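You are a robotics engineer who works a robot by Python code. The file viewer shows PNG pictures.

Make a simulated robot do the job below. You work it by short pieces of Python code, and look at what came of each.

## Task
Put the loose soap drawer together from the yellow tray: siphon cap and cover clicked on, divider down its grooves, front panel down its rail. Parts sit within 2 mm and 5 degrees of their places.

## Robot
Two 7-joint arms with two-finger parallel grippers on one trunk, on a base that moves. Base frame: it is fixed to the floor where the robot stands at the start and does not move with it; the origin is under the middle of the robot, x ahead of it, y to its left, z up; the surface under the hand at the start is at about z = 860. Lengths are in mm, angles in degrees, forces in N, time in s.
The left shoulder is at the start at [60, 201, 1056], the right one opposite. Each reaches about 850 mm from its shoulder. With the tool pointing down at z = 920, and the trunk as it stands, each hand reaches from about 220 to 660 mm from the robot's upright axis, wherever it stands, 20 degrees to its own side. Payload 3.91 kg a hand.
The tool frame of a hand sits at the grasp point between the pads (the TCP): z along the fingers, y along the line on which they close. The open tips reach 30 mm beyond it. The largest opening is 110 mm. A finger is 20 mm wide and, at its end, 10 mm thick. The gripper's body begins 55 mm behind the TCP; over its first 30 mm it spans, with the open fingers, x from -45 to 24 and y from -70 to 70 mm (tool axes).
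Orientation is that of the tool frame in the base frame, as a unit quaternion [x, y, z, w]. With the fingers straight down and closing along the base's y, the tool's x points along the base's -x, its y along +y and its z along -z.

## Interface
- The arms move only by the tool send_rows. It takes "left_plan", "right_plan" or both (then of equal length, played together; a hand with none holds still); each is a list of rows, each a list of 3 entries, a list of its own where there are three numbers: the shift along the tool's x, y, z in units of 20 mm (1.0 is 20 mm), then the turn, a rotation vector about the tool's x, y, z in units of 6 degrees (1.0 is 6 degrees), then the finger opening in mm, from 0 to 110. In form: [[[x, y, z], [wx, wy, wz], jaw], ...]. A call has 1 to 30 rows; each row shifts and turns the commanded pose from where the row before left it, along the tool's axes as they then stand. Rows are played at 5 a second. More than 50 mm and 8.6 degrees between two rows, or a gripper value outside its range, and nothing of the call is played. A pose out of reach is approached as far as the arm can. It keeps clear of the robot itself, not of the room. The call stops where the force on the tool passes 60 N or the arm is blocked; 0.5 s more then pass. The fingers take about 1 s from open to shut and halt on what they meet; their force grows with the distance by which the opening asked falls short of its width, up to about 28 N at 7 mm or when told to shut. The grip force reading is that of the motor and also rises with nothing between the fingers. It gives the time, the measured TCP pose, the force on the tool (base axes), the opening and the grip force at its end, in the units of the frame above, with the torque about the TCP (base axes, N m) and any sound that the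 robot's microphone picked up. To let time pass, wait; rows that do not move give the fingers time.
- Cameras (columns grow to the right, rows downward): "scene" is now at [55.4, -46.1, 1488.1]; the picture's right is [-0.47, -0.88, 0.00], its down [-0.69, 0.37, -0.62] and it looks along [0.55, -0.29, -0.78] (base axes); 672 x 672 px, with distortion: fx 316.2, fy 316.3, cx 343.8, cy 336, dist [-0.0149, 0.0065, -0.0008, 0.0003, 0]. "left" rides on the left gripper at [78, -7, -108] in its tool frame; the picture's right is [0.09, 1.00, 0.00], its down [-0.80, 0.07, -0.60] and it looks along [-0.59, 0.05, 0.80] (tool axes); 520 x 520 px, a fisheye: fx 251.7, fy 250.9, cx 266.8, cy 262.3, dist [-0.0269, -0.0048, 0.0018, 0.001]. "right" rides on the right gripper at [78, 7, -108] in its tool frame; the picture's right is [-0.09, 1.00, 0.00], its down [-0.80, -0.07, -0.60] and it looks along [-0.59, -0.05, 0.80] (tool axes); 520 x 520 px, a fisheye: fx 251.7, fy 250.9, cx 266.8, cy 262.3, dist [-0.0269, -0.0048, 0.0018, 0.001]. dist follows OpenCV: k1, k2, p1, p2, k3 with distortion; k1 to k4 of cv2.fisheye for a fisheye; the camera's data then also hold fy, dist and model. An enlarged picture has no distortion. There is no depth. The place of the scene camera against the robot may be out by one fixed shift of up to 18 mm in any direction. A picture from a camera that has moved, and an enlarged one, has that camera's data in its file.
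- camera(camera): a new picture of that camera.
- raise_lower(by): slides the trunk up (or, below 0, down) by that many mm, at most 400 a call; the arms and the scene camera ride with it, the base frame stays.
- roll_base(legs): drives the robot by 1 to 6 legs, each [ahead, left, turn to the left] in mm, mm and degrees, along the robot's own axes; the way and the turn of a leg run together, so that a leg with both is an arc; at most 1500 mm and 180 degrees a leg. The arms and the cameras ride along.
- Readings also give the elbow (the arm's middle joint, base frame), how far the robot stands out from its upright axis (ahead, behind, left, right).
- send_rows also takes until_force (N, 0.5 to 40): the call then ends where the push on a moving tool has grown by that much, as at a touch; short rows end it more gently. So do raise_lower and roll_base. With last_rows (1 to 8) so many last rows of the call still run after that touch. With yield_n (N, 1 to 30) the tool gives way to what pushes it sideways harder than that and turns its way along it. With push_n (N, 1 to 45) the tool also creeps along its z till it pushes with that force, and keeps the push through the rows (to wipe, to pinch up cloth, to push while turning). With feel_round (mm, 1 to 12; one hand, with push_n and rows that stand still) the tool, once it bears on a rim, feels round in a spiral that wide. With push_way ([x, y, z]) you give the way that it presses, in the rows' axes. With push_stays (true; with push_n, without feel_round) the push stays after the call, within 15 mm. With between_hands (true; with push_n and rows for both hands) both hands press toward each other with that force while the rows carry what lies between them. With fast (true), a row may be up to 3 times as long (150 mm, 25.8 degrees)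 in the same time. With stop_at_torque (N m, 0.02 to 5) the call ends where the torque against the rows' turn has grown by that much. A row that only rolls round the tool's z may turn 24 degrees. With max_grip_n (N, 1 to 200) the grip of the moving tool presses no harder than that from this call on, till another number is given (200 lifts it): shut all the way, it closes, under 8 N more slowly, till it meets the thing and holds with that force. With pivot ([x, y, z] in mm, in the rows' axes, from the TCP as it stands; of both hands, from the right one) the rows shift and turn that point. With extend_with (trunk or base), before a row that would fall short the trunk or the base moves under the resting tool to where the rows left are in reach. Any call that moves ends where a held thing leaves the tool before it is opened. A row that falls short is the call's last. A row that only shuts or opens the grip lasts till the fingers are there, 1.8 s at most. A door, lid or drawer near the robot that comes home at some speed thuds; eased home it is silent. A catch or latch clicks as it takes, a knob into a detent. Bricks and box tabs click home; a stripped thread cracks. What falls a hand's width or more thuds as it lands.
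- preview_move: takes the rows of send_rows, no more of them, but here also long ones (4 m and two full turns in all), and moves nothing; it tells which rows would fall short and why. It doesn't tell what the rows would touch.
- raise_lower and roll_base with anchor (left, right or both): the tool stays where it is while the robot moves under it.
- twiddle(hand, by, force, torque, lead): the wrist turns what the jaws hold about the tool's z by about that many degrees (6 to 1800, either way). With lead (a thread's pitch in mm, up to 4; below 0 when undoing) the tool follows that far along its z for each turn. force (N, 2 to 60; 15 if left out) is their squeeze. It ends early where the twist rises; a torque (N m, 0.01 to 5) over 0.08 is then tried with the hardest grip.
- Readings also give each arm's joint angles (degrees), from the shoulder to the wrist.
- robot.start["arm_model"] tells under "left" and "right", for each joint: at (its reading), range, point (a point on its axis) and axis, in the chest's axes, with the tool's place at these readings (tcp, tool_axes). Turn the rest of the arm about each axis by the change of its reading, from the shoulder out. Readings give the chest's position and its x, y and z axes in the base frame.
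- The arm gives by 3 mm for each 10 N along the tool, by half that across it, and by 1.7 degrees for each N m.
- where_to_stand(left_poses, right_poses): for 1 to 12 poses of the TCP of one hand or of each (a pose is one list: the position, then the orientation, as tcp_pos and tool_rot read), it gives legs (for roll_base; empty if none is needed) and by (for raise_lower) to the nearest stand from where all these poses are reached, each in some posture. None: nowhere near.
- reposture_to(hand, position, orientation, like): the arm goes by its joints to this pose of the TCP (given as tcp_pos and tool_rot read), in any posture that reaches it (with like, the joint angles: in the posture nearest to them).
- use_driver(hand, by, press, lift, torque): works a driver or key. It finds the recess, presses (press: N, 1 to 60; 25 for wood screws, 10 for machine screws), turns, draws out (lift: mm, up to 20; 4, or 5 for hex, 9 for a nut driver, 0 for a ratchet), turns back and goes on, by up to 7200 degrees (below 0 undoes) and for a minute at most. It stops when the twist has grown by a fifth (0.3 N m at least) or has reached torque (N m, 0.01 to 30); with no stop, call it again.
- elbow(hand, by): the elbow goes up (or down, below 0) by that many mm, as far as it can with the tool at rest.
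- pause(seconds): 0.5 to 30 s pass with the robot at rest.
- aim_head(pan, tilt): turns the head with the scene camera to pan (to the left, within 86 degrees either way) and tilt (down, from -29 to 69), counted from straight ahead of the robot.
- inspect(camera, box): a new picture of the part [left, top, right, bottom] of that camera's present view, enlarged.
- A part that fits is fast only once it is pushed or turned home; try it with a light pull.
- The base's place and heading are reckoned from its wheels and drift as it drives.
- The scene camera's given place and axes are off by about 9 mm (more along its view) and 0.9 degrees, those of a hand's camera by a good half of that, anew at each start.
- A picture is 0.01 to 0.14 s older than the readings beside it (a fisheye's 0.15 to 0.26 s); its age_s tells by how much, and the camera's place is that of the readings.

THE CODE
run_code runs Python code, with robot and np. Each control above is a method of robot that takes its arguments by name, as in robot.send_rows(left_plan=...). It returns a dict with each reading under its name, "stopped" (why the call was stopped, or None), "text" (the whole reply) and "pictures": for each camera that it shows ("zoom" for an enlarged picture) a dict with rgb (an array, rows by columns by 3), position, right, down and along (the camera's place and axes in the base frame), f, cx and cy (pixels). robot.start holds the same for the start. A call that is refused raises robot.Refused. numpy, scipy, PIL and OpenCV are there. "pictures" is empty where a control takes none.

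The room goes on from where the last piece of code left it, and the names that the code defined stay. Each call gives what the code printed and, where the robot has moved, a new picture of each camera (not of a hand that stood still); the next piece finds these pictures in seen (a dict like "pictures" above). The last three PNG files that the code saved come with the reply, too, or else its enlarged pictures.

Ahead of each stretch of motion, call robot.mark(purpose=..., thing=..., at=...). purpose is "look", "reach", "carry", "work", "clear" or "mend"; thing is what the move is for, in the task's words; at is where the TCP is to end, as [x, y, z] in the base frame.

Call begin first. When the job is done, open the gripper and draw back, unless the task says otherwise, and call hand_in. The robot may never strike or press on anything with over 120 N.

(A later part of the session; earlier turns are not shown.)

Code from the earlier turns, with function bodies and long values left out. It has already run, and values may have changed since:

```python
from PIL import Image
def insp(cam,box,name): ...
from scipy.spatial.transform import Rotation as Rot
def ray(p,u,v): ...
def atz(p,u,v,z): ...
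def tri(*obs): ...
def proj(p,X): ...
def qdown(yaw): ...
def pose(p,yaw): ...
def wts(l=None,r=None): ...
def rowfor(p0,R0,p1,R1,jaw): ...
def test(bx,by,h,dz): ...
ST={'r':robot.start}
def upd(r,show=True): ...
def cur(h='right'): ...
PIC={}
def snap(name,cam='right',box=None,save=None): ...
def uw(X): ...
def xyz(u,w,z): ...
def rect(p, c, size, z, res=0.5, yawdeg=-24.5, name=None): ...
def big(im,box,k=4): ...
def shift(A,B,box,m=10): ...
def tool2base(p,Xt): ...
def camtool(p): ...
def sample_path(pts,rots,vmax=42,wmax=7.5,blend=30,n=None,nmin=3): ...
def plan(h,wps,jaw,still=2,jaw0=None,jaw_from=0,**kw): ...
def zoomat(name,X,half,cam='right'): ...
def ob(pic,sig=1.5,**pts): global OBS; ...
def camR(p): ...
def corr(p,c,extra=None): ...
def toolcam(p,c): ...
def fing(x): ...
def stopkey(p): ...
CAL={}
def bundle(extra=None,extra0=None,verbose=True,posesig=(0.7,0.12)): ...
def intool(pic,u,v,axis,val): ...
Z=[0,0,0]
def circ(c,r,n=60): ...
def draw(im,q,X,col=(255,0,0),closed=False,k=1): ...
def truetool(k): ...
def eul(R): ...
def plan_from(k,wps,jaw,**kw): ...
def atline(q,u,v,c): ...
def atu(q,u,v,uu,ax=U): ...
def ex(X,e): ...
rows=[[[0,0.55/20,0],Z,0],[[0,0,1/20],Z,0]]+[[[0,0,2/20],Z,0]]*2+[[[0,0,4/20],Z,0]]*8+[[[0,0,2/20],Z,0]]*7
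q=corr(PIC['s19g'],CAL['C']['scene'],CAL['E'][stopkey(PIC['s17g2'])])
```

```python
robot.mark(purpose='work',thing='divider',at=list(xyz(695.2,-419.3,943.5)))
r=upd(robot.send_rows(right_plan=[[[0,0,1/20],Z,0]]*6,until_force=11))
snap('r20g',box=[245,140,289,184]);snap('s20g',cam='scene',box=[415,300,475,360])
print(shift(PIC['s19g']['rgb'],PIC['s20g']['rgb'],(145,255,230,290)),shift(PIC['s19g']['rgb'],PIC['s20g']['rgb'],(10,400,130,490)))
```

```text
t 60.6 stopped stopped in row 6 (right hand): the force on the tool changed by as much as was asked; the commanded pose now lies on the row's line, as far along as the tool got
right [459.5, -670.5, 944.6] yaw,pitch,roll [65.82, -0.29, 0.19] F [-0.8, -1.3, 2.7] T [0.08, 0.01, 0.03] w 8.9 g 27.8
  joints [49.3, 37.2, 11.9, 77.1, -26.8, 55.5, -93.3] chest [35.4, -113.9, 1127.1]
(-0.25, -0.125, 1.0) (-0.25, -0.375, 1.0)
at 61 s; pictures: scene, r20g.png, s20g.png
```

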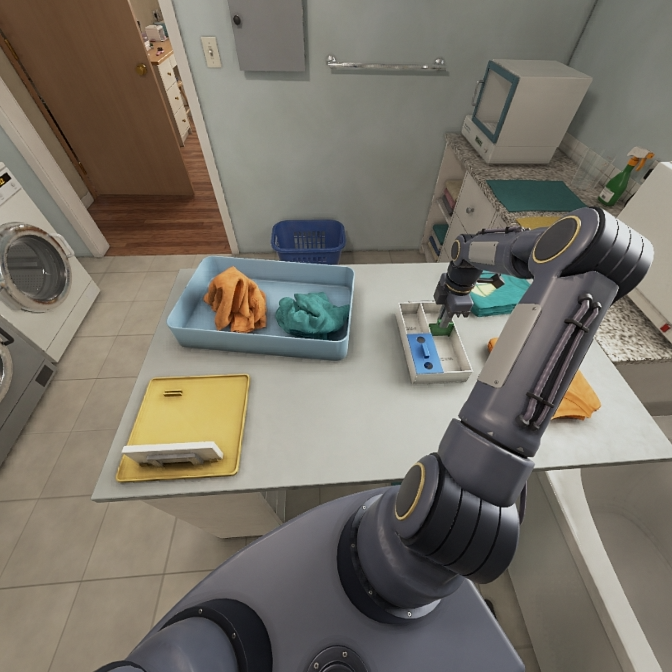

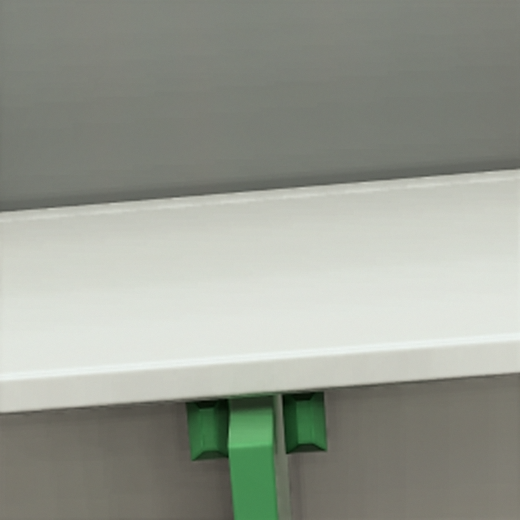

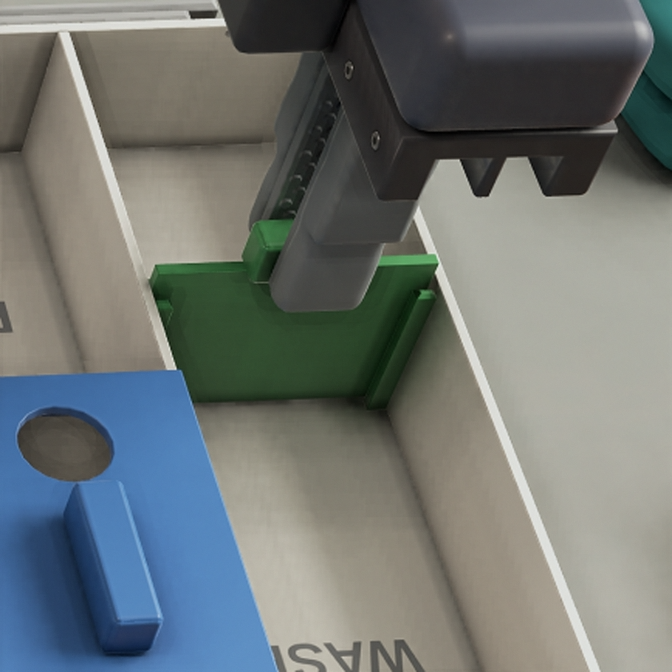

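```python
robot.mark(purpose='clear',thing='divider',at=[459.5,-670.5,1000])
r=upd(robot.send_rows(right_plan=[[Z,Z,26],[Z,Z,26]]))
tg=xyz(389,204,1005)
robot.mark(purpose='reach',thing='front panel',at=list(tg))
rp=plan('right',[([459.5,-670.5,1030],65.8),(xyz(470,-150,1030),65.9),(tg,66)],38,blend=[50,200])
print(len(rp),robot.preview_move(right_plan=rp)['text'])
r=upd(robot.send_rows(right_plan=rp))
snap('r21');snap('s21d',cam='scene',box=[385,290,485,390]);snap('s21rail',cam='scene',box=[395,278,450,333]);snap('r21pan',box=[170,70,370,290]);snap('s21t',cam='scene',box=[115,400,235,500]);zoomat('l21p',xyz(385,204,905),48,cam='left')
```

```text
t 61.6 stopped None
right [460.6, -671.3, 944.3] yaw,pitch,roll [65.82, -0.23, 0.28] F [0.0, -0.8, -0.8] T [-0.04, -0.02, -0.02] w 25.9 g 0.0
  joints [49.3, 37.3, 11.8, 77.1, -26.8, 55.4, -93.2] chest [35.7, -114.0, 1127.2]
  >> left_mean force: [-0.35, -0.13, -0.04]
  >> right_mean force: [-0.36, -0.23, 0.85]
24 every row is in reach
t 67.3 stopped None
right [436.7, 24.2, 1002.2] yaw,pitch,roll [65.76, -0.09, -0.35] F [0.0, 0.1, -0.1] T [-0.03, 0.02, -0.02] w 37.8 g 0.0
  joints [-29.3, 58.3, 26.2, 83.2, -40.3, 65.0, 6.1] chest [36.8, -112.3, 1126.8]
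  >> left_mean force: [-0.19, -0.16, 0.16]
  >> right_mean force: [0.02, -0.27, 0.0]
at 67 s; pictures: scene, right, r21pan.png, s21t.png, l21p.png
```

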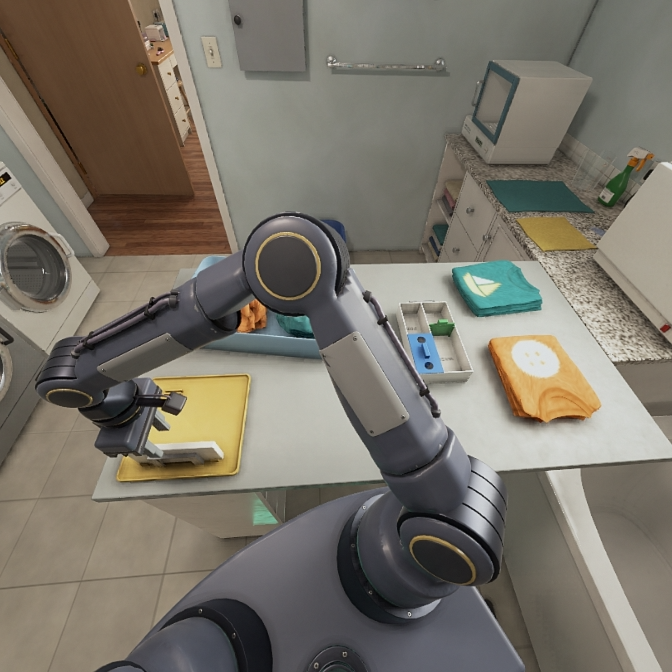

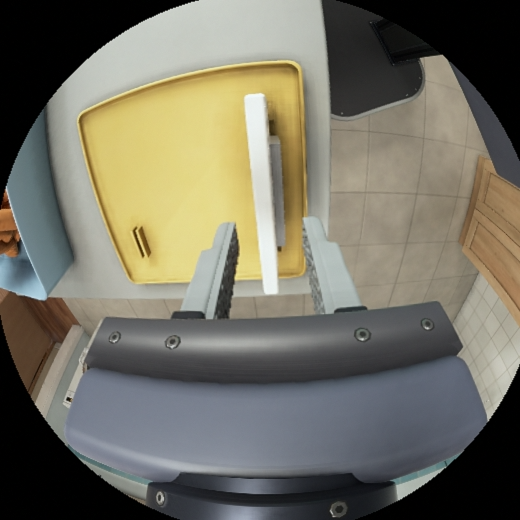

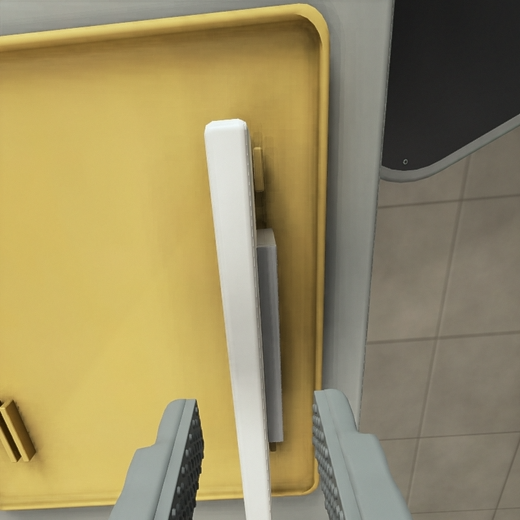

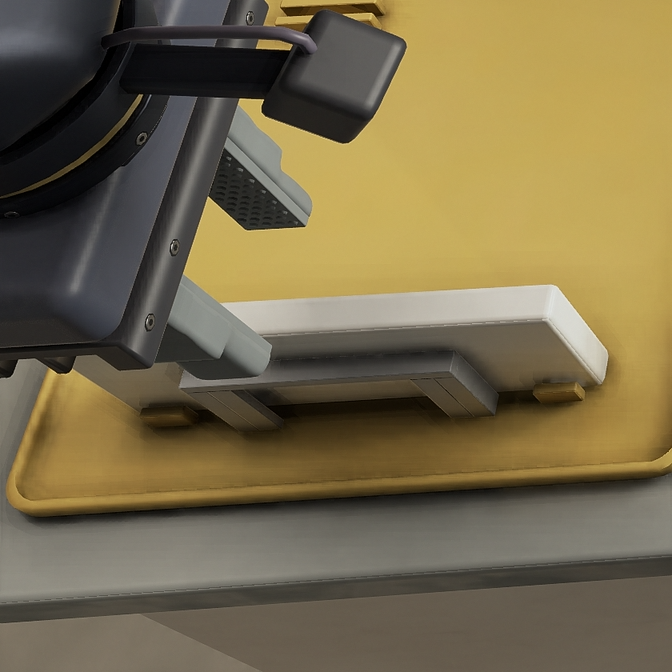

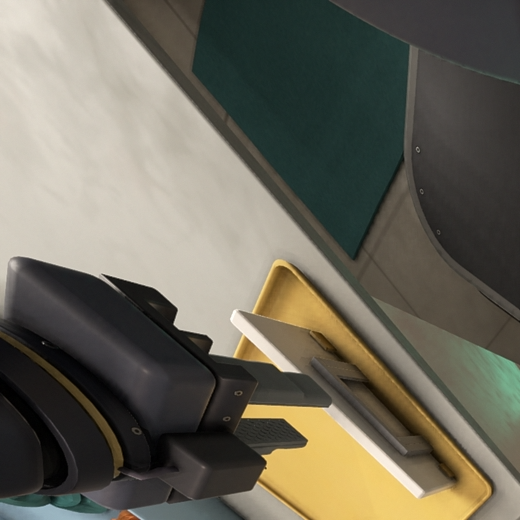

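```python
snap('r21a',box=[225,80,305,160]);snap('r21b',box=[235,220,315,300]);snap('s21c',cam='scene',box=[145,430,228,490])
```

```text
at 67 s; pictures: r21a.png, r21b.png, s21c.png
```

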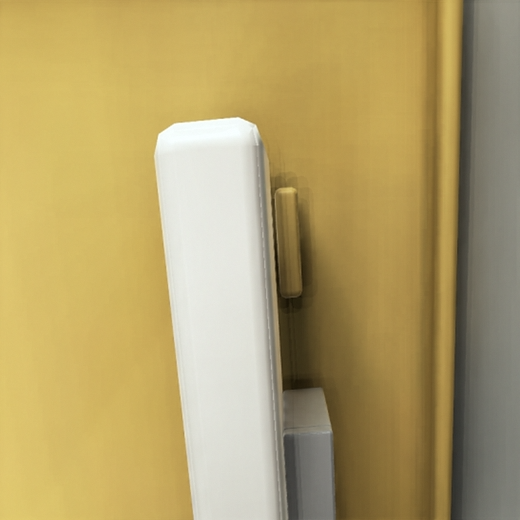

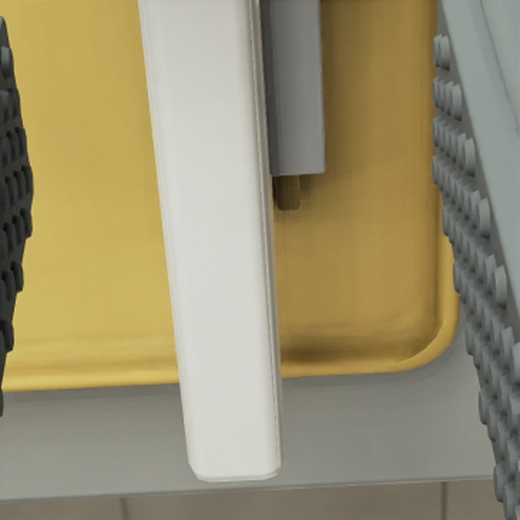

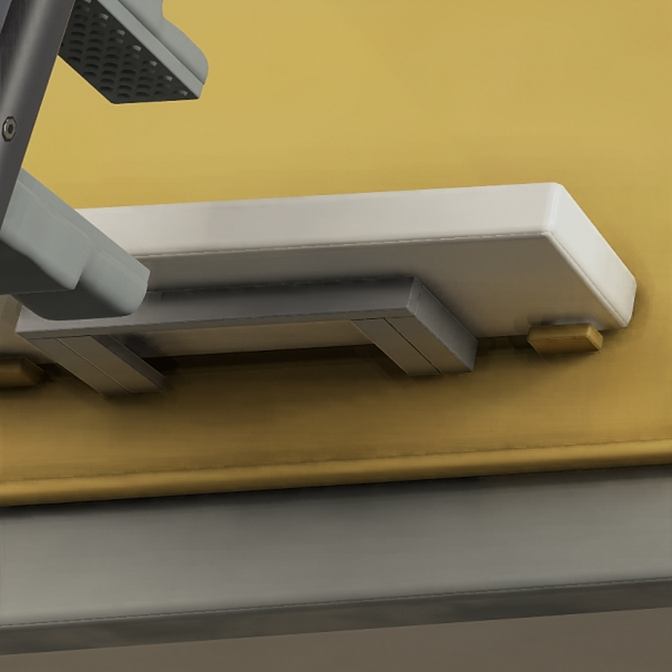

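```python
snap('l21c',cam='left',box=[85,100,135,150]);snap('s21c2',cam='scene',box=[180,440,224,484]);snap('s21rail',cam='scene',box=[395,278,450,333])
```

```text
at 67 s; pictures: l21c.png, s21c2.png, s21rail.png
```

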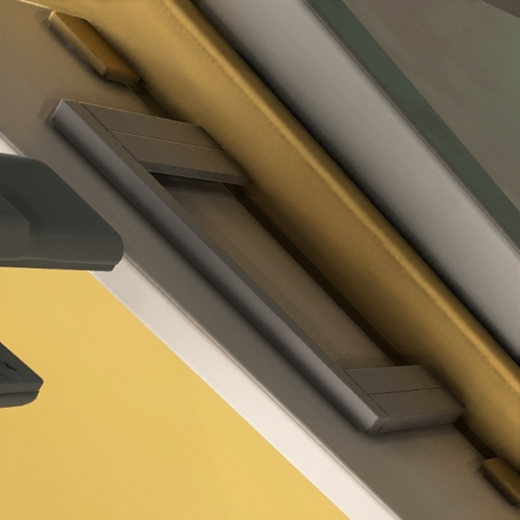

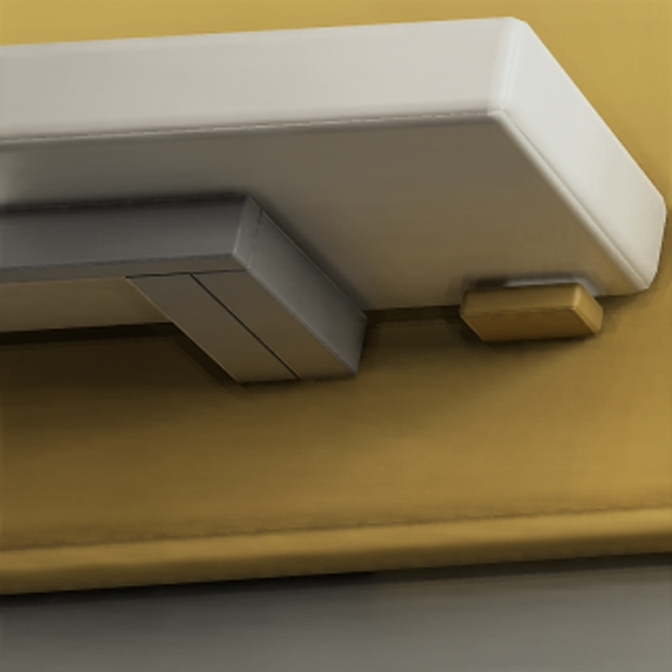

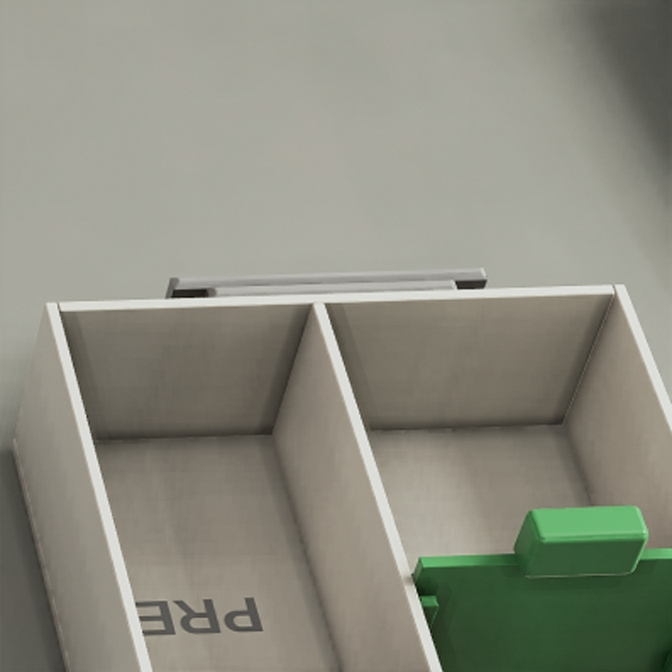

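```python
ob('s21c2',pTR=(238,257),pBR=(358,374),sTR=(190,274),sBR=(301,379),iTR=(126,277),iBR=(238,383))
ob('s21c',pTR=(408,307),pBR=(473,370),sTR=(383,318),sBR=(442,373),iTR=(348,319),iBR=(408,375),pTL=(16,329),pBL=(106,392),sTL=(52,337),sBL=(135,391),iTL=(90,335),iBL=(165,389))
ob('l21c',pTR=(63,99),pBR=(202,125),sTR=(108,131),sBR=(222,151),iTR=(152,172),iBR=(248,184),pTL=(380,416),pBL=(465,411),sTL=(367,394),sBL=(444,386),iTL=(343,369),iBL=(420,364))
ob('r21a',pTR=(332,431),pBR=(323,389));ob('r21b',pTL=(325,173))
# rail
ob('r17rail2',aRf=(131,79),aRn=(160,75),aLf=(289,479),aLn=(307,478),nRf=(177,128),nLf=(295,442))
ob('r19rail2',aRf=(131,75),aRn=(163,73),aLf=(336,478),aLn=(357,477),nRf=(187,127),nLf=(341,443),fT2=(328,328))
ob('r19rail',FR2=(172,75),fT2=(318,359))
ob('r19near',NR2=(397,171),vNR=(294,357),vFR=(9,373))
ob('s21rail',aRn=(487,280),aLn=(172,289),FR2=(624,285),FL2=(47,303),fT2=(319,303))
bundle(ex,[910,860,874,913],verbose=False);X=CAL['X'];print(CAL['e'],CAL['C']['right'])
for n in 'pTR pTL pBR pBL sTR sTL sBR sBL iTR iTL iBR iBL aRf aRn aLf aLn nRf nLf FR2 FL2 NR2'.split(): print(n,uw(X[n]))
p,R=truetool('r21a');print(uw(p),eul(R))
```

```text
[910.56 862.32 872.85 913.24] [-2.16 -1.67  6.84 -0.01  0.05 -0.74]
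pTR [375.11 158.55 913.09]
pTL [374.83 250.61 913.86]
pBR [375.15 158.53 864.08]
pBL [375.7  250.86 863.48]
sTR [374.84 166.14 908.23]
sTL [374.09 243.63 909.94]
sBR [374.74 165.83 865.03]
sBL [374.76 242.66 865.07]
iTR [376.12 175.77 904.77]
iTL [374.44 235.26 908.95]
iBR [375.01 174.52 864.52]
iBL [374.51 234.58 866.6 ]
aRf [ 793.93 -423.94  909.11]
aRn [ 789.46 -424.19  909.36]
aLf [ 792.51 -348.79  909.7 ]
aLn [ 789.51 -348.21  909.06]
nRf [ 789.53 -416.18  909.66]
nLf [ 788.82 -357.09  909.96]
FR2 [ 785.6  -455.96  910.62]
FL2 [ 784.75 -317.18  910.64]
NR2 [ 546.18 -457.41  910.5 ]
[ 385.63  203.44 1003.07] [65.8  -0.03 -0.42]
at 67 s; pictures: none, as the robot has not moved
```

```python
qa=CAL['cam']('r21a');qb=CAL['cam']('r21b');zc=(X['pTR'][2]+X['pTL'][2])/2
print('back face',uw(atz(qa,284,429,zc)),uw(atz(qb,272,175,zc)),uw(atz(qa,281,391,864.5)))
for z in (934,936):
    print(z,'front edge',uw(atz(qa,157,200,z)),uw(atz(qa,190,500,z)),uw(atz(qb,140,20,z)),uw(atz(qb,184,440,z)))
    print(z,'back edge',uw(atz(qa,263,200,z)),uw(atz(qa,285,500,z)),uw(atz(qb,252,20,z)),uw(atz(qb,276,440,z)))
    print(z,'ends',uw(atz(qa,208,143,z)),uw(atz(qb,235,481,z)))
qs=CAL['cam']('s21c2')
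print('top back edge',uw(atu(qs,300,123,383.8)),'bottom',uw(atu(qs,420,306,383.8)),'corner',uw(atu(qs,497,113,383.8)),uw(atu(qs,648,290,383.8)))
```

```text
back face [382.86 157.64 913.47] [382.33 250.79 913.47] [383.49 158.25 864.5 ]
934 front edge [397.41 126.8  934.  ] [397.29 163.07 934.  ] [396.84 214.91 934.  ] [396.87 281.86 934.  ]
934 back edge [383.71 127.77 934.  ] [383.11 164.04 934.  ] [383.56 215.77 934.  ] [383.7  282.66 934.  ]
934 ends [390.21 121.5  934.  ] [390.04 290.32 934.  ]
936 front edge [397.22 126.82 936.  ] [397.1  162.66 936.  ] [396.66 213.9  936.  ] [396.68 280.06 936.  ]
936 back edge [383.68 127.78 936.  ] [383.09 163.62 936.  ] [383.53 214.75 936.  ] [383.67 280.86 936.  ]
936 ends [390.1  121.58 936.  ] [389.94 288.43 936.  ]
top back edge [383.8  145.61 935.05] bottom [383.8  151.88 864.66] corner [383.8  121.25 934.85] [383.8  120.68 865.95]
at 67 s; pictures: none, as the robot has not moved
```

```python
tg=xyz(390.1,204.6,948)
robot.mark(purpose='reach',thing='front panel',at=list(tg))
r=upd(robot.send_rows(right_plan=plan_from('r21a',[(tg,65.75)],30,vmax=18)))
snap('r22');snap('r22a',box=[215,70,325,190]);snap('r22b',box=[225,215,325,325]);snap('s22c',cam='scene',box=[145,430,228,490])
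```

```text
t 69.2 stopped None
right [441.3, 24.2, 948.1] yaw,pitch,roll [66.08, -0.25, 0.03] F [-0.8, 0.0, 0.3] T [0.01, 0.02, 0.0] w 29.8 g 0.0
  joints [-28.6, 63.5, 23.2, 84.2, -43.2, 58.1, 7.0] chest [36.8, -112.2, 1126.8]
  >> left_mean force: [0.34, 0.14, 0.24]
  >> right_mean force: [-0.16, 0.09, -0.08]
at 69 s; pictures: scene, right, r22a.png, r22b.png, s22c.png
```

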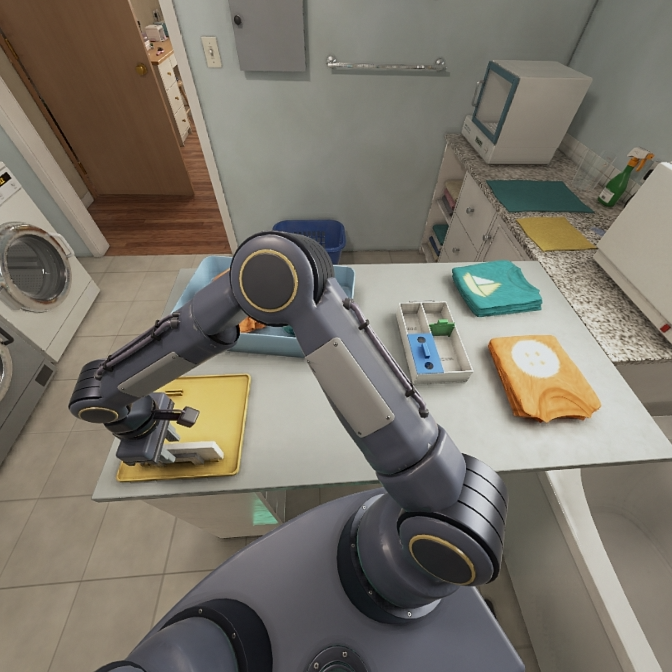

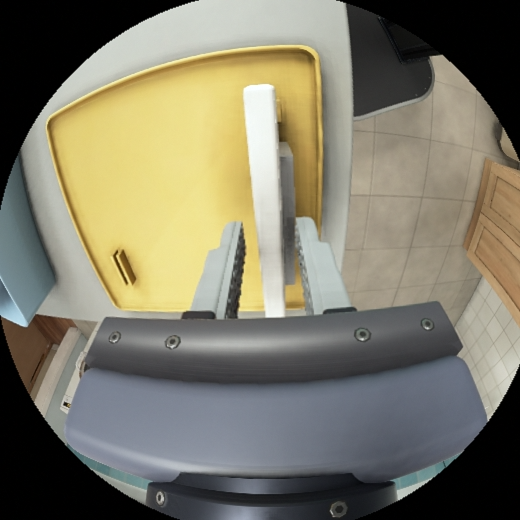

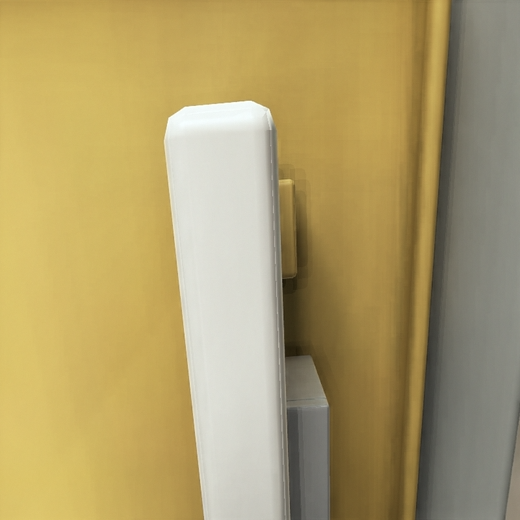

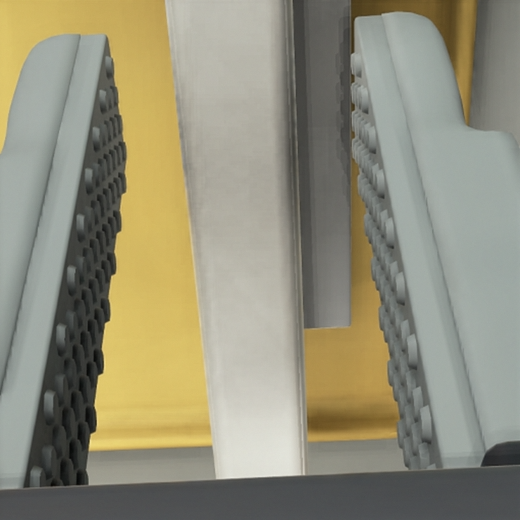

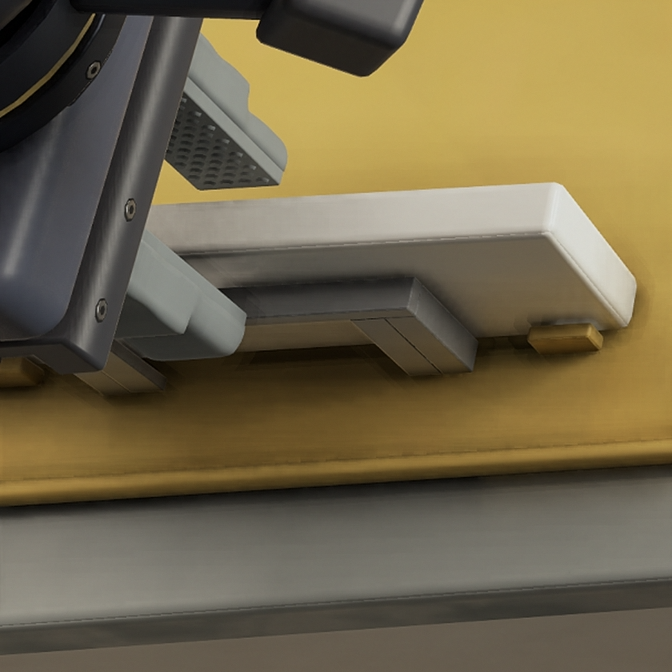

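```python
ob('r22a',pTR=(328,403),pBR=(312,356));ob('r22b',pTL=(351,326));ob('s22c',pTR=(408,307),pBR=(473,370),pBL=(106,392))
bundle(ex,[910,860,874,913],verbose=False);X=CAL['X']
p,R=truetool('r22a');print(uw(p),eul(R))
for n in 'pTR pTL pBR pBL sBR sBL iBR iBL'.split(): print(n,uw(X[n]),R.inv().apply(X[n]-p))
for k,uv in (('r22a',(165,160)),('r22a',(201,500)),('r22b',(168,20)),('r22b',(215,470)),('r22a',(277,160)),('r22a',(290,500)),('r22b',(293,20)),('r22b',(306,470))): print(k,uv,intool(k,*uv,2,13.8))
```

```text
[390.26 204.7  948.03] [66.05 -0.22  0.02]
pTR [375.08 158.54 913.32] [46.07 15.74 34.57]
pTL [374.75 250.57 914.14] [-45.96  15.17  33.92]
pBR [375.07 158.53 864.38] [46.17 15.91 83.51]
pBL [375.47 250.76 863.62] [-46.05  14.62  84.45]
sBR [374.66 165.81 865.3 ] [38.89 16.25 82.61]
sBL [374.66 242.62 865.36] [-37.92  15.51  82.7 ]
iBR [374.93 174.5  864.79] [30.2  15.9  83.13]
iBL [374.42 234.54 866.88] [-29.85  15.82  81.15]
r22a (165, 160) [80.51 -6.12 13.8 ]
r22a (201, 500) [37.69 -6.48 13.8 ]
r22b (168, 20) [18.85 -6.29 13.8 ]
r22b (215, 470) [-55.31  -6.9   13.8 ]
r22a (277, 160) [79.44  7.88 13.8 ]
r22a (290, 500) [36.64  7.76 13.8 ]
r22b (293, 20) [17.84  7.56 13.8 ]
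r22b (306, 470) [-56.23   6.68  13.8 ]
at 69 s; pictures: none, as the robot has not moved
```

```python
robot.mark(purpose='reach',thing='front panel',at=list(tg))
r=upd(robot.send_rows(right_plan=[[[0,0.3/20,0],[0,0,0.35/6],24],[Z,Z,0],[Z,Z,0]]))
snap('r23a',box=[215,70,325,190]);snap('r23b',box=[225,215,325,325]);snap('s23c',cam='scene',box=[145,430,228,490])
```

```text
t 70.3 stopped None
right [441.7, 24.7, 948.7] yaw,pitch,roll [65.76, -0.23, 0.28] F [0.6, -0.1, -0.5] T [0.0, -0.01, -0.03] w 13.1 g 28.4
  joints [-28.7, 63.2, 23.2, 84.6, -43.1, 57.7, 7.5] chest [36.8, -112.2, 1126.8]
  >> left_mean force: [-0.23, 0.06, -0.26]
  >> right_mean force: [0.04, -0.05, 0.26]
at 70 s; pictures: scene, right, r23a.png, r23b.png, s23c.png
```

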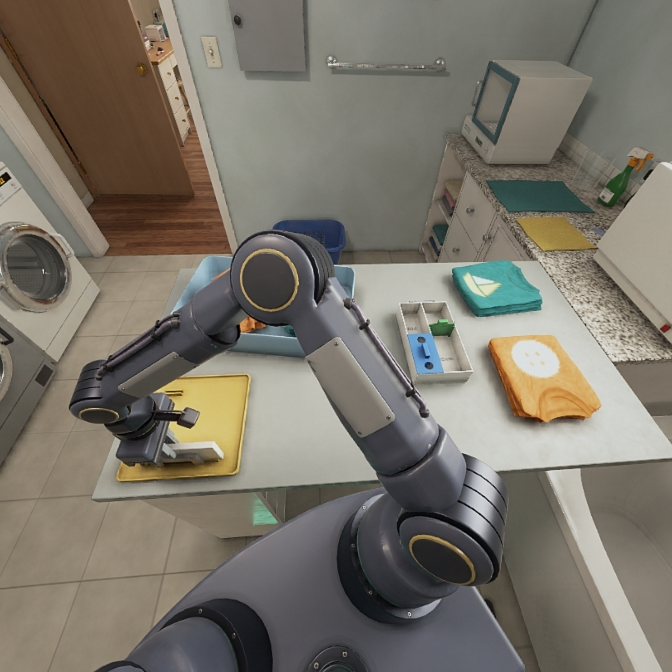

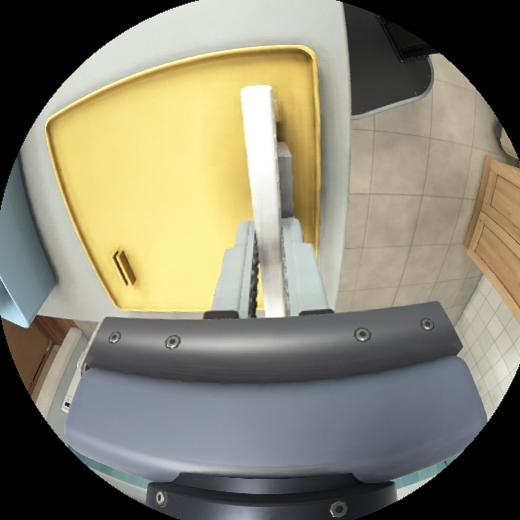

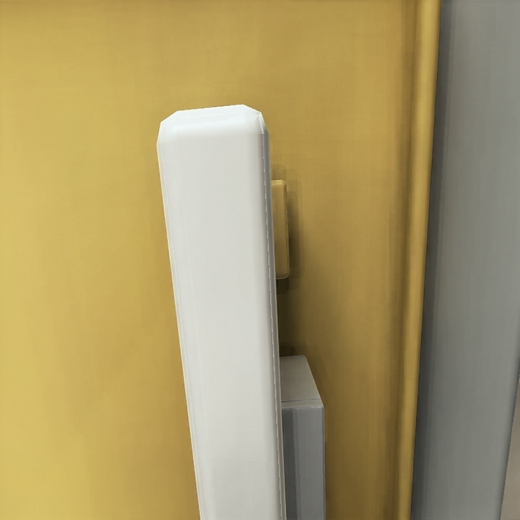

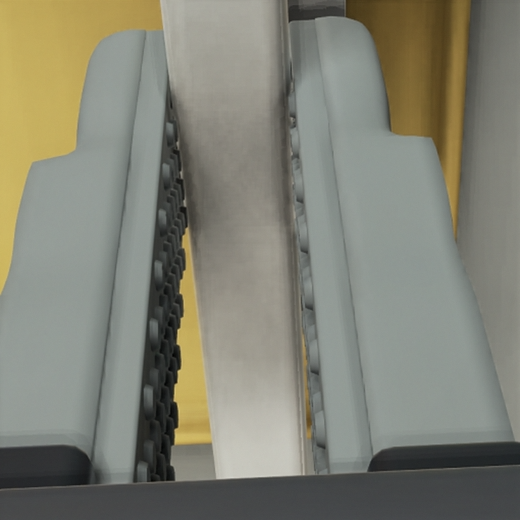

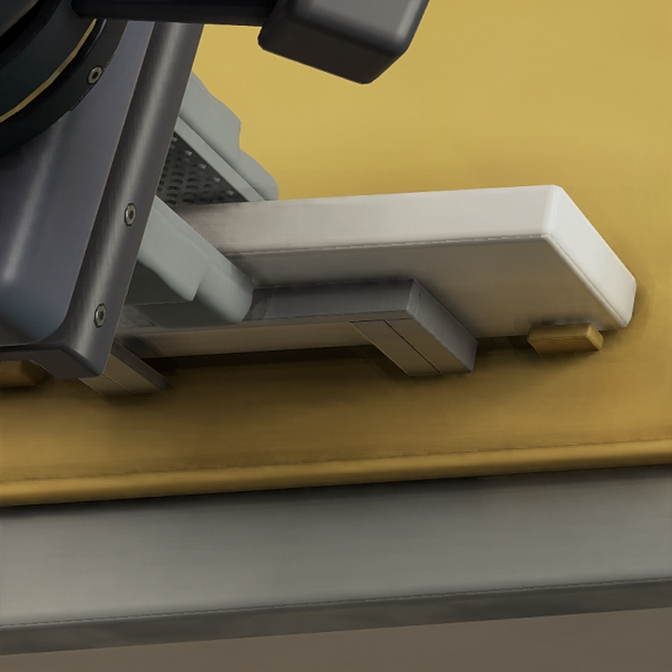

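```python
print('teal edge',uw(atz(CAL['cam']('s2'),453,270,890)),uw(atz(CAL['cam']('s2'),467,315,862)),'basket far right',uw(atz(CAL['cam']('s2'),354,268,945)))
tg=xyz(801,-386.3,1005)
robot.mark(purpose='carry',thing='front panel',at=list(tg))
p,R=truetool('r22a');R=R*Rot.from_rotvec([0,0,np.radians(0.35)])
old=ST['r'];ST['r']=dict(old,right_tcp_pos=p,right_tool_rot=R.as_quat())
rp=plan('right',[(xyz(390.2,204.7,1040),65.75),(xyz(530,-300,1048),65.85),(xyz(801,-386.3,1048),65.85),(tg,65.85)],0,blend=[55,150,35])
ST['r']=old
print(len(rp),robot.preview_move(right_plan=rp)['text'])
r=upd(robot.send_rows(right_plan=rp))
snap('r24');snap('r24near',box=[330,110,500,290]);snap('r24a',box=[215,70,325,190]);snap('r24g',box=[250,115,320,205]);snap('s24r',cam='scene',box=[390,262,465,337])
```

```text
teal edge [ 948.57 -530.07  890.  ] [ 773.22 -530.91  862.  ] basket far right [ 900.26 -196.32  945.  ]
27 every row is in reach
t 76.6 stopped None
right [570.8, -683.8, 1002.7] yaw,pitch,roll [65.92, 0.12, 0.19] F [-0.5, 0.0, -1.5] T [-0.03, 0.01, -0.01] w 13.1 g 28.1
  joints [38.4, 50.4, 12.0, 42.6, -26.6, 77.9, -94.0] chest [37.0, -114.5, 1125.9]
  >> left_mean force: [-0.03, 0.1, 0.17]
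  >> right_mean force: [-0.01, 0.22, -0.8]
at 77 s; pictures: scene, right, r24a.png, r24g.png, s24r.png
```

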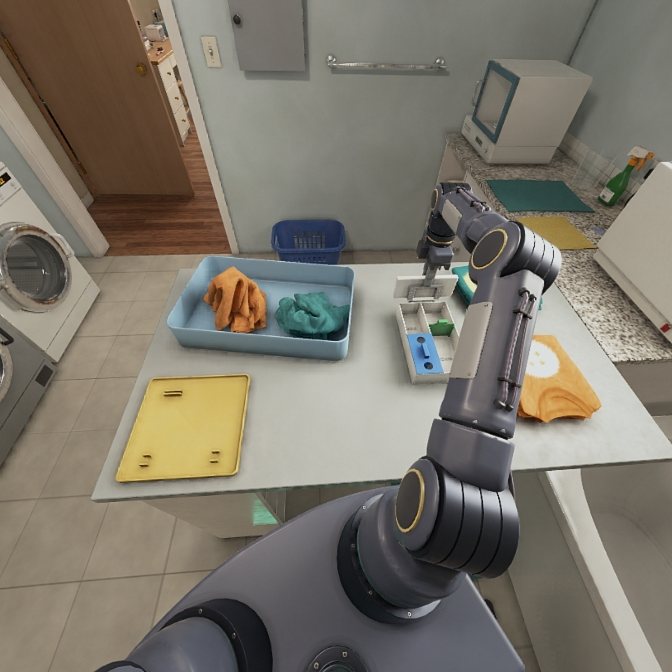

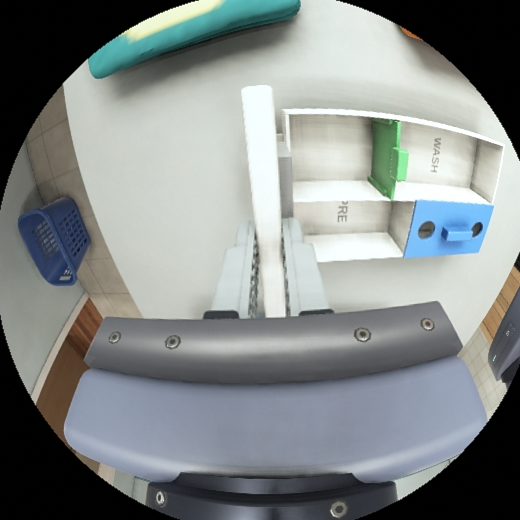

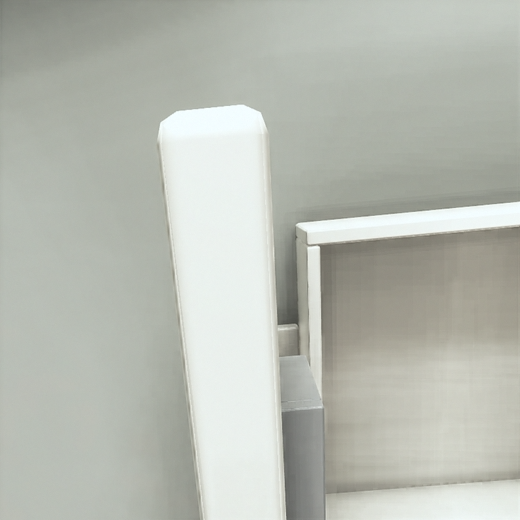

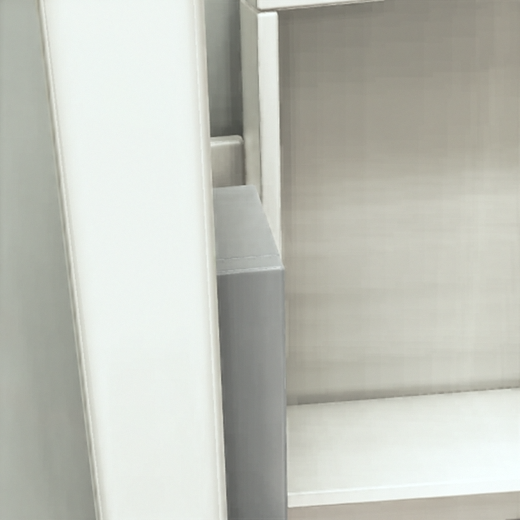

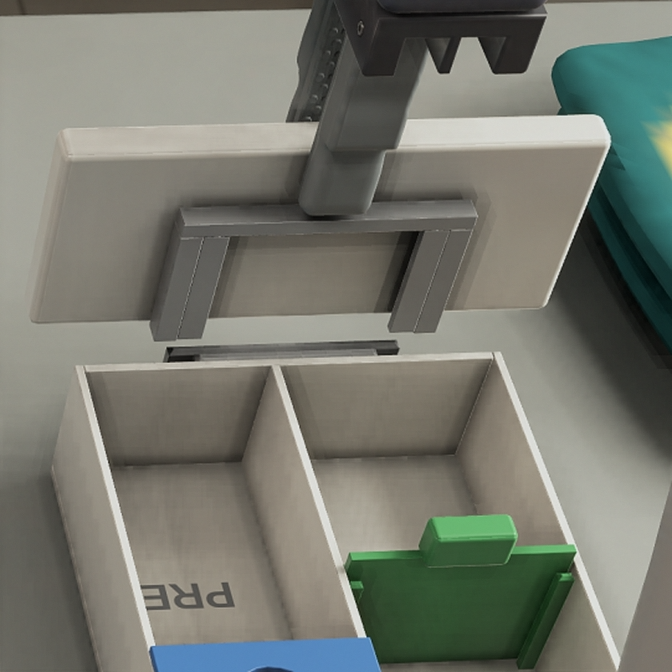

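```python
snap('s24r2',cam='scene',box=[400,278,452,330]);snap('r24c',box=[262,100,322,165]);snap('r24mid',box=[285,150,435,275])
```

```text
at 77 s; pictures: s24r2.png, r24c.png, r24mid.png
```

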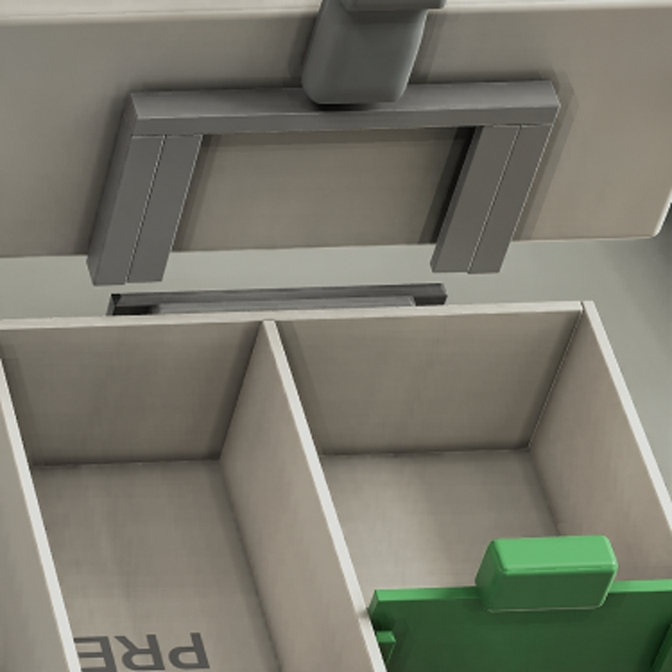

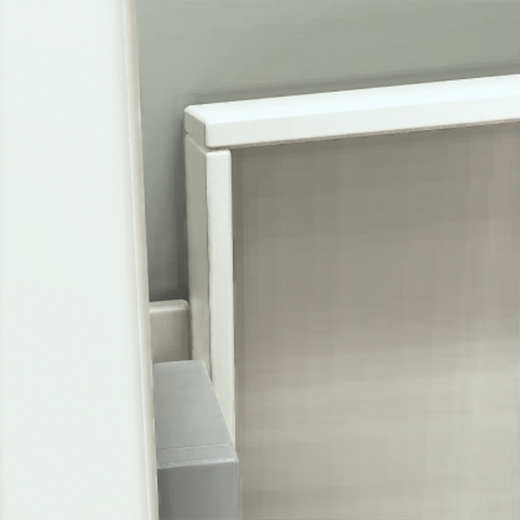

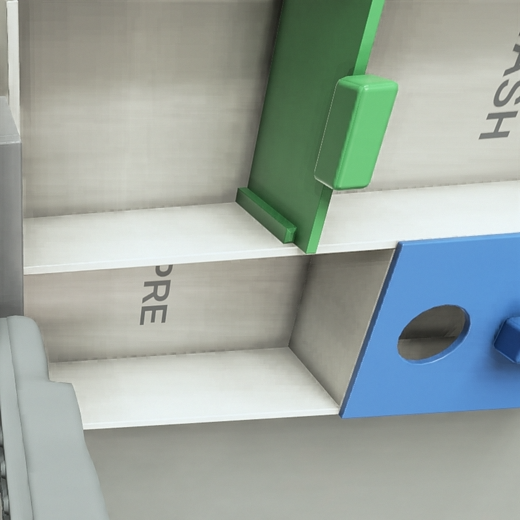

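View /workdir/runs/start0/r24near.png

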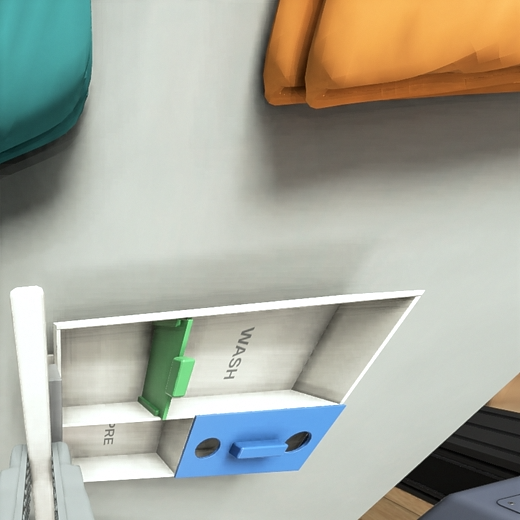

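```python
ob('r24c',FR2=(206,124),qBR=(204,359),qTR=(238,459))
ob('r24mid',vFR=(399,241),vFL=(340,417),vHf=(434,333))
ob('r24near',NR2=(425,290),vNR=(346,405),vNL=(298,470))
ob('s24r2',FR2=(594,302),fT2=(268,321),qBR=(499,272),qTR=(559,107),aRn=(446,295),aLn=(113,304))
ob('s24r',FL2=(77,366),FR2=(500,352),fT2=(277,366),vFR=(371,638),vFL=(151,647))
ob('s17d',vFL=(147,297))
bundle(ex,[910,860,874,913],verbose=False);X=CAL['X'];print(CAL['e'],CAL['C']['right'])
for n in 'qBR qTR aRf aRn aLf aLn nRf nLf FR2 FL2 NR2 fT2'.split(): print(n,uw(X[n]))
p,R=truetool('r24c');print(uw(p),eul(R))
print('in tool',R.inv().apply(X['qBR']-p),R.inv().apply(X['qTR']-p))
q=CAL['cam']('s24r2');zb_=X['qBR'][2]
for n,uv in [('qBL',(94,284)),('sBL',(127,283)),('iBL',(162,282)),('iBR',(432,272)),('sBR',(468,273)),('qBR',(499,272))]: print(n,uw(atz(q,*uv,zb_)),uw(atu(q,*uv,uw(X['qBR'])[0])))
print('qTL',uw(atz(q,133,120,X['qTR'][2])))
for n,uv in [('neckL',(160,305)),('neckR',(410,297)),('headL far',(112,295)),('headR far',(444,285))]: print(n,uw(atz(q,*uv,909.6)))
q=CAL['cam']('r24c')
for uv in [(206,155),(210,300),(213,380),(231,155),(233,300),(235,420)]: print('wall',uv,uw(atz(q,*uv,CAL['e'][0])))
print('ledge',uw(atz(q,187,300,866)))
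Image.fromarray(big(PIC['s24r2']['rgb'],(70,240,520,340),3)).save('a.png')
```

```text
[910.63 862.38 872.9  913.28] [-2.   -1.61  6.85  0.02  0.   -0.77]
qBR [ 786.96 -432.72  918.89]
qTR [ 786.77 -432.24  968.05]
aRf [ 794.07 -423.64  909.17]
aRn [ 789.75 -423.78  909.23]
aLf [ 792.56 -348.49  909.84]
aLn [ 789.64 -347.85  909.2 ]
nRf [ 789.65 -415.88  909.73]
nLf [ 788.88 -356.79  910.09]
FR2 [ 785.66 -455.66  910.65]
FL2 [ 784.7  -316.92  910.71]
NR2 [ 546.28 -457.31  910.6 ]
fT2 [ 782.26 -381.16  910.59]
[ 801.53 -386.6  1002.64] [65.78  0.06  0.21]
in tool [46.3  14.58 83.65] [45.67 14.89 34.49]
qBL [ 786.82 -341.21  918.89] [ 786.96 -341.27  918.75]
sBL [ 786.85 -348.61  918.89] [ 786.96 -348.65  918.78]
iBL [ 786.87 -356.46  918.89] [ 786.96 -356.5   918.8 ]
iBR [ 787.74 -417.51  918.89] [ 786.96 -417.13  919.66]
sBR [ 787.12 -425.51  918.89] [ 786.96 -425.43  919.05]
qBR [ 787.17 -432.55  918.89] [ 786.96 -432.44  919.1 ]
qTL [ 785.86 -340.25  968.05]
neckL [ 789.01 -358.3   909.6 ]
neckR [ 789.39 -415.24  909.6 ]
headL far [ 792.55 -348.13  909.6 ]
headR far [ 792.87 -423.88  909.6 ]
wall (206, 155) [ 785.71 -452.63  910.63]
wall (210, 300) [ 785.54 -437.88  910.63]
wall (213, 380) [ 785.34 -429.02  910.63]
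wall (231, 155) [ 782.82 -452.42  910.63]
wall (233, 300) [ 782.74 -437.68  910.63]
wall (235, 420) [ 782.62 -424.2   910.63]
ledge [ 786.26 -432.48  866.  ]
at 77 s; pictures: a.png
```

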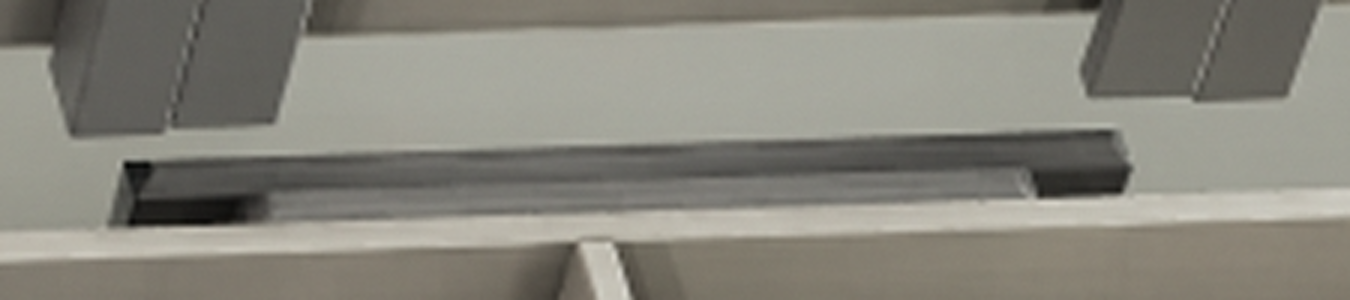

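```python
robot.mark(purpose='carry',thing='front panel',at=list(xyz(800.4,-385.8,996.5)))
rows=[[[-0.8/20,1.15/20,2/20],[0,0,-0.13/6],0],[[0,0,2.5/20],Z,0],[[0,0,1.5/20],Z,0],[Z,Z,0],[Z,Z,0]]
r=upd(robot.send_rows(right_plan=rows))
snap('r25near',box=[330,110,500,290]);snap('r25mid',box=[285,150,435,275]);snap('r25c',box=[262,100,322,165]);snap('s25r2',cam='scene',box=[400,278,452,330])
```

```text
t 77.6 stopped None
right [568.1, -684.0, 995.7] yaw,pitch,roll [65.76, 0.03, 0.25] F [0.2, 0.0, -0.2] T [0.01, -0.01, -0.02] w 13.1 g 28.1
  joints [38.7, 50.3, 11.9, 44.0, -26.6, 76.6, -93.7] chest [37.0, -114.5, 1125.9]
  >> left_mean force: [0.2, -0.04, -0.42]
  >> right_mean force: [-0.18, 0.07, -0.88]
at 78 s; pictures: scene, right, r25mid.png, r25c.png, s25r2.png
```

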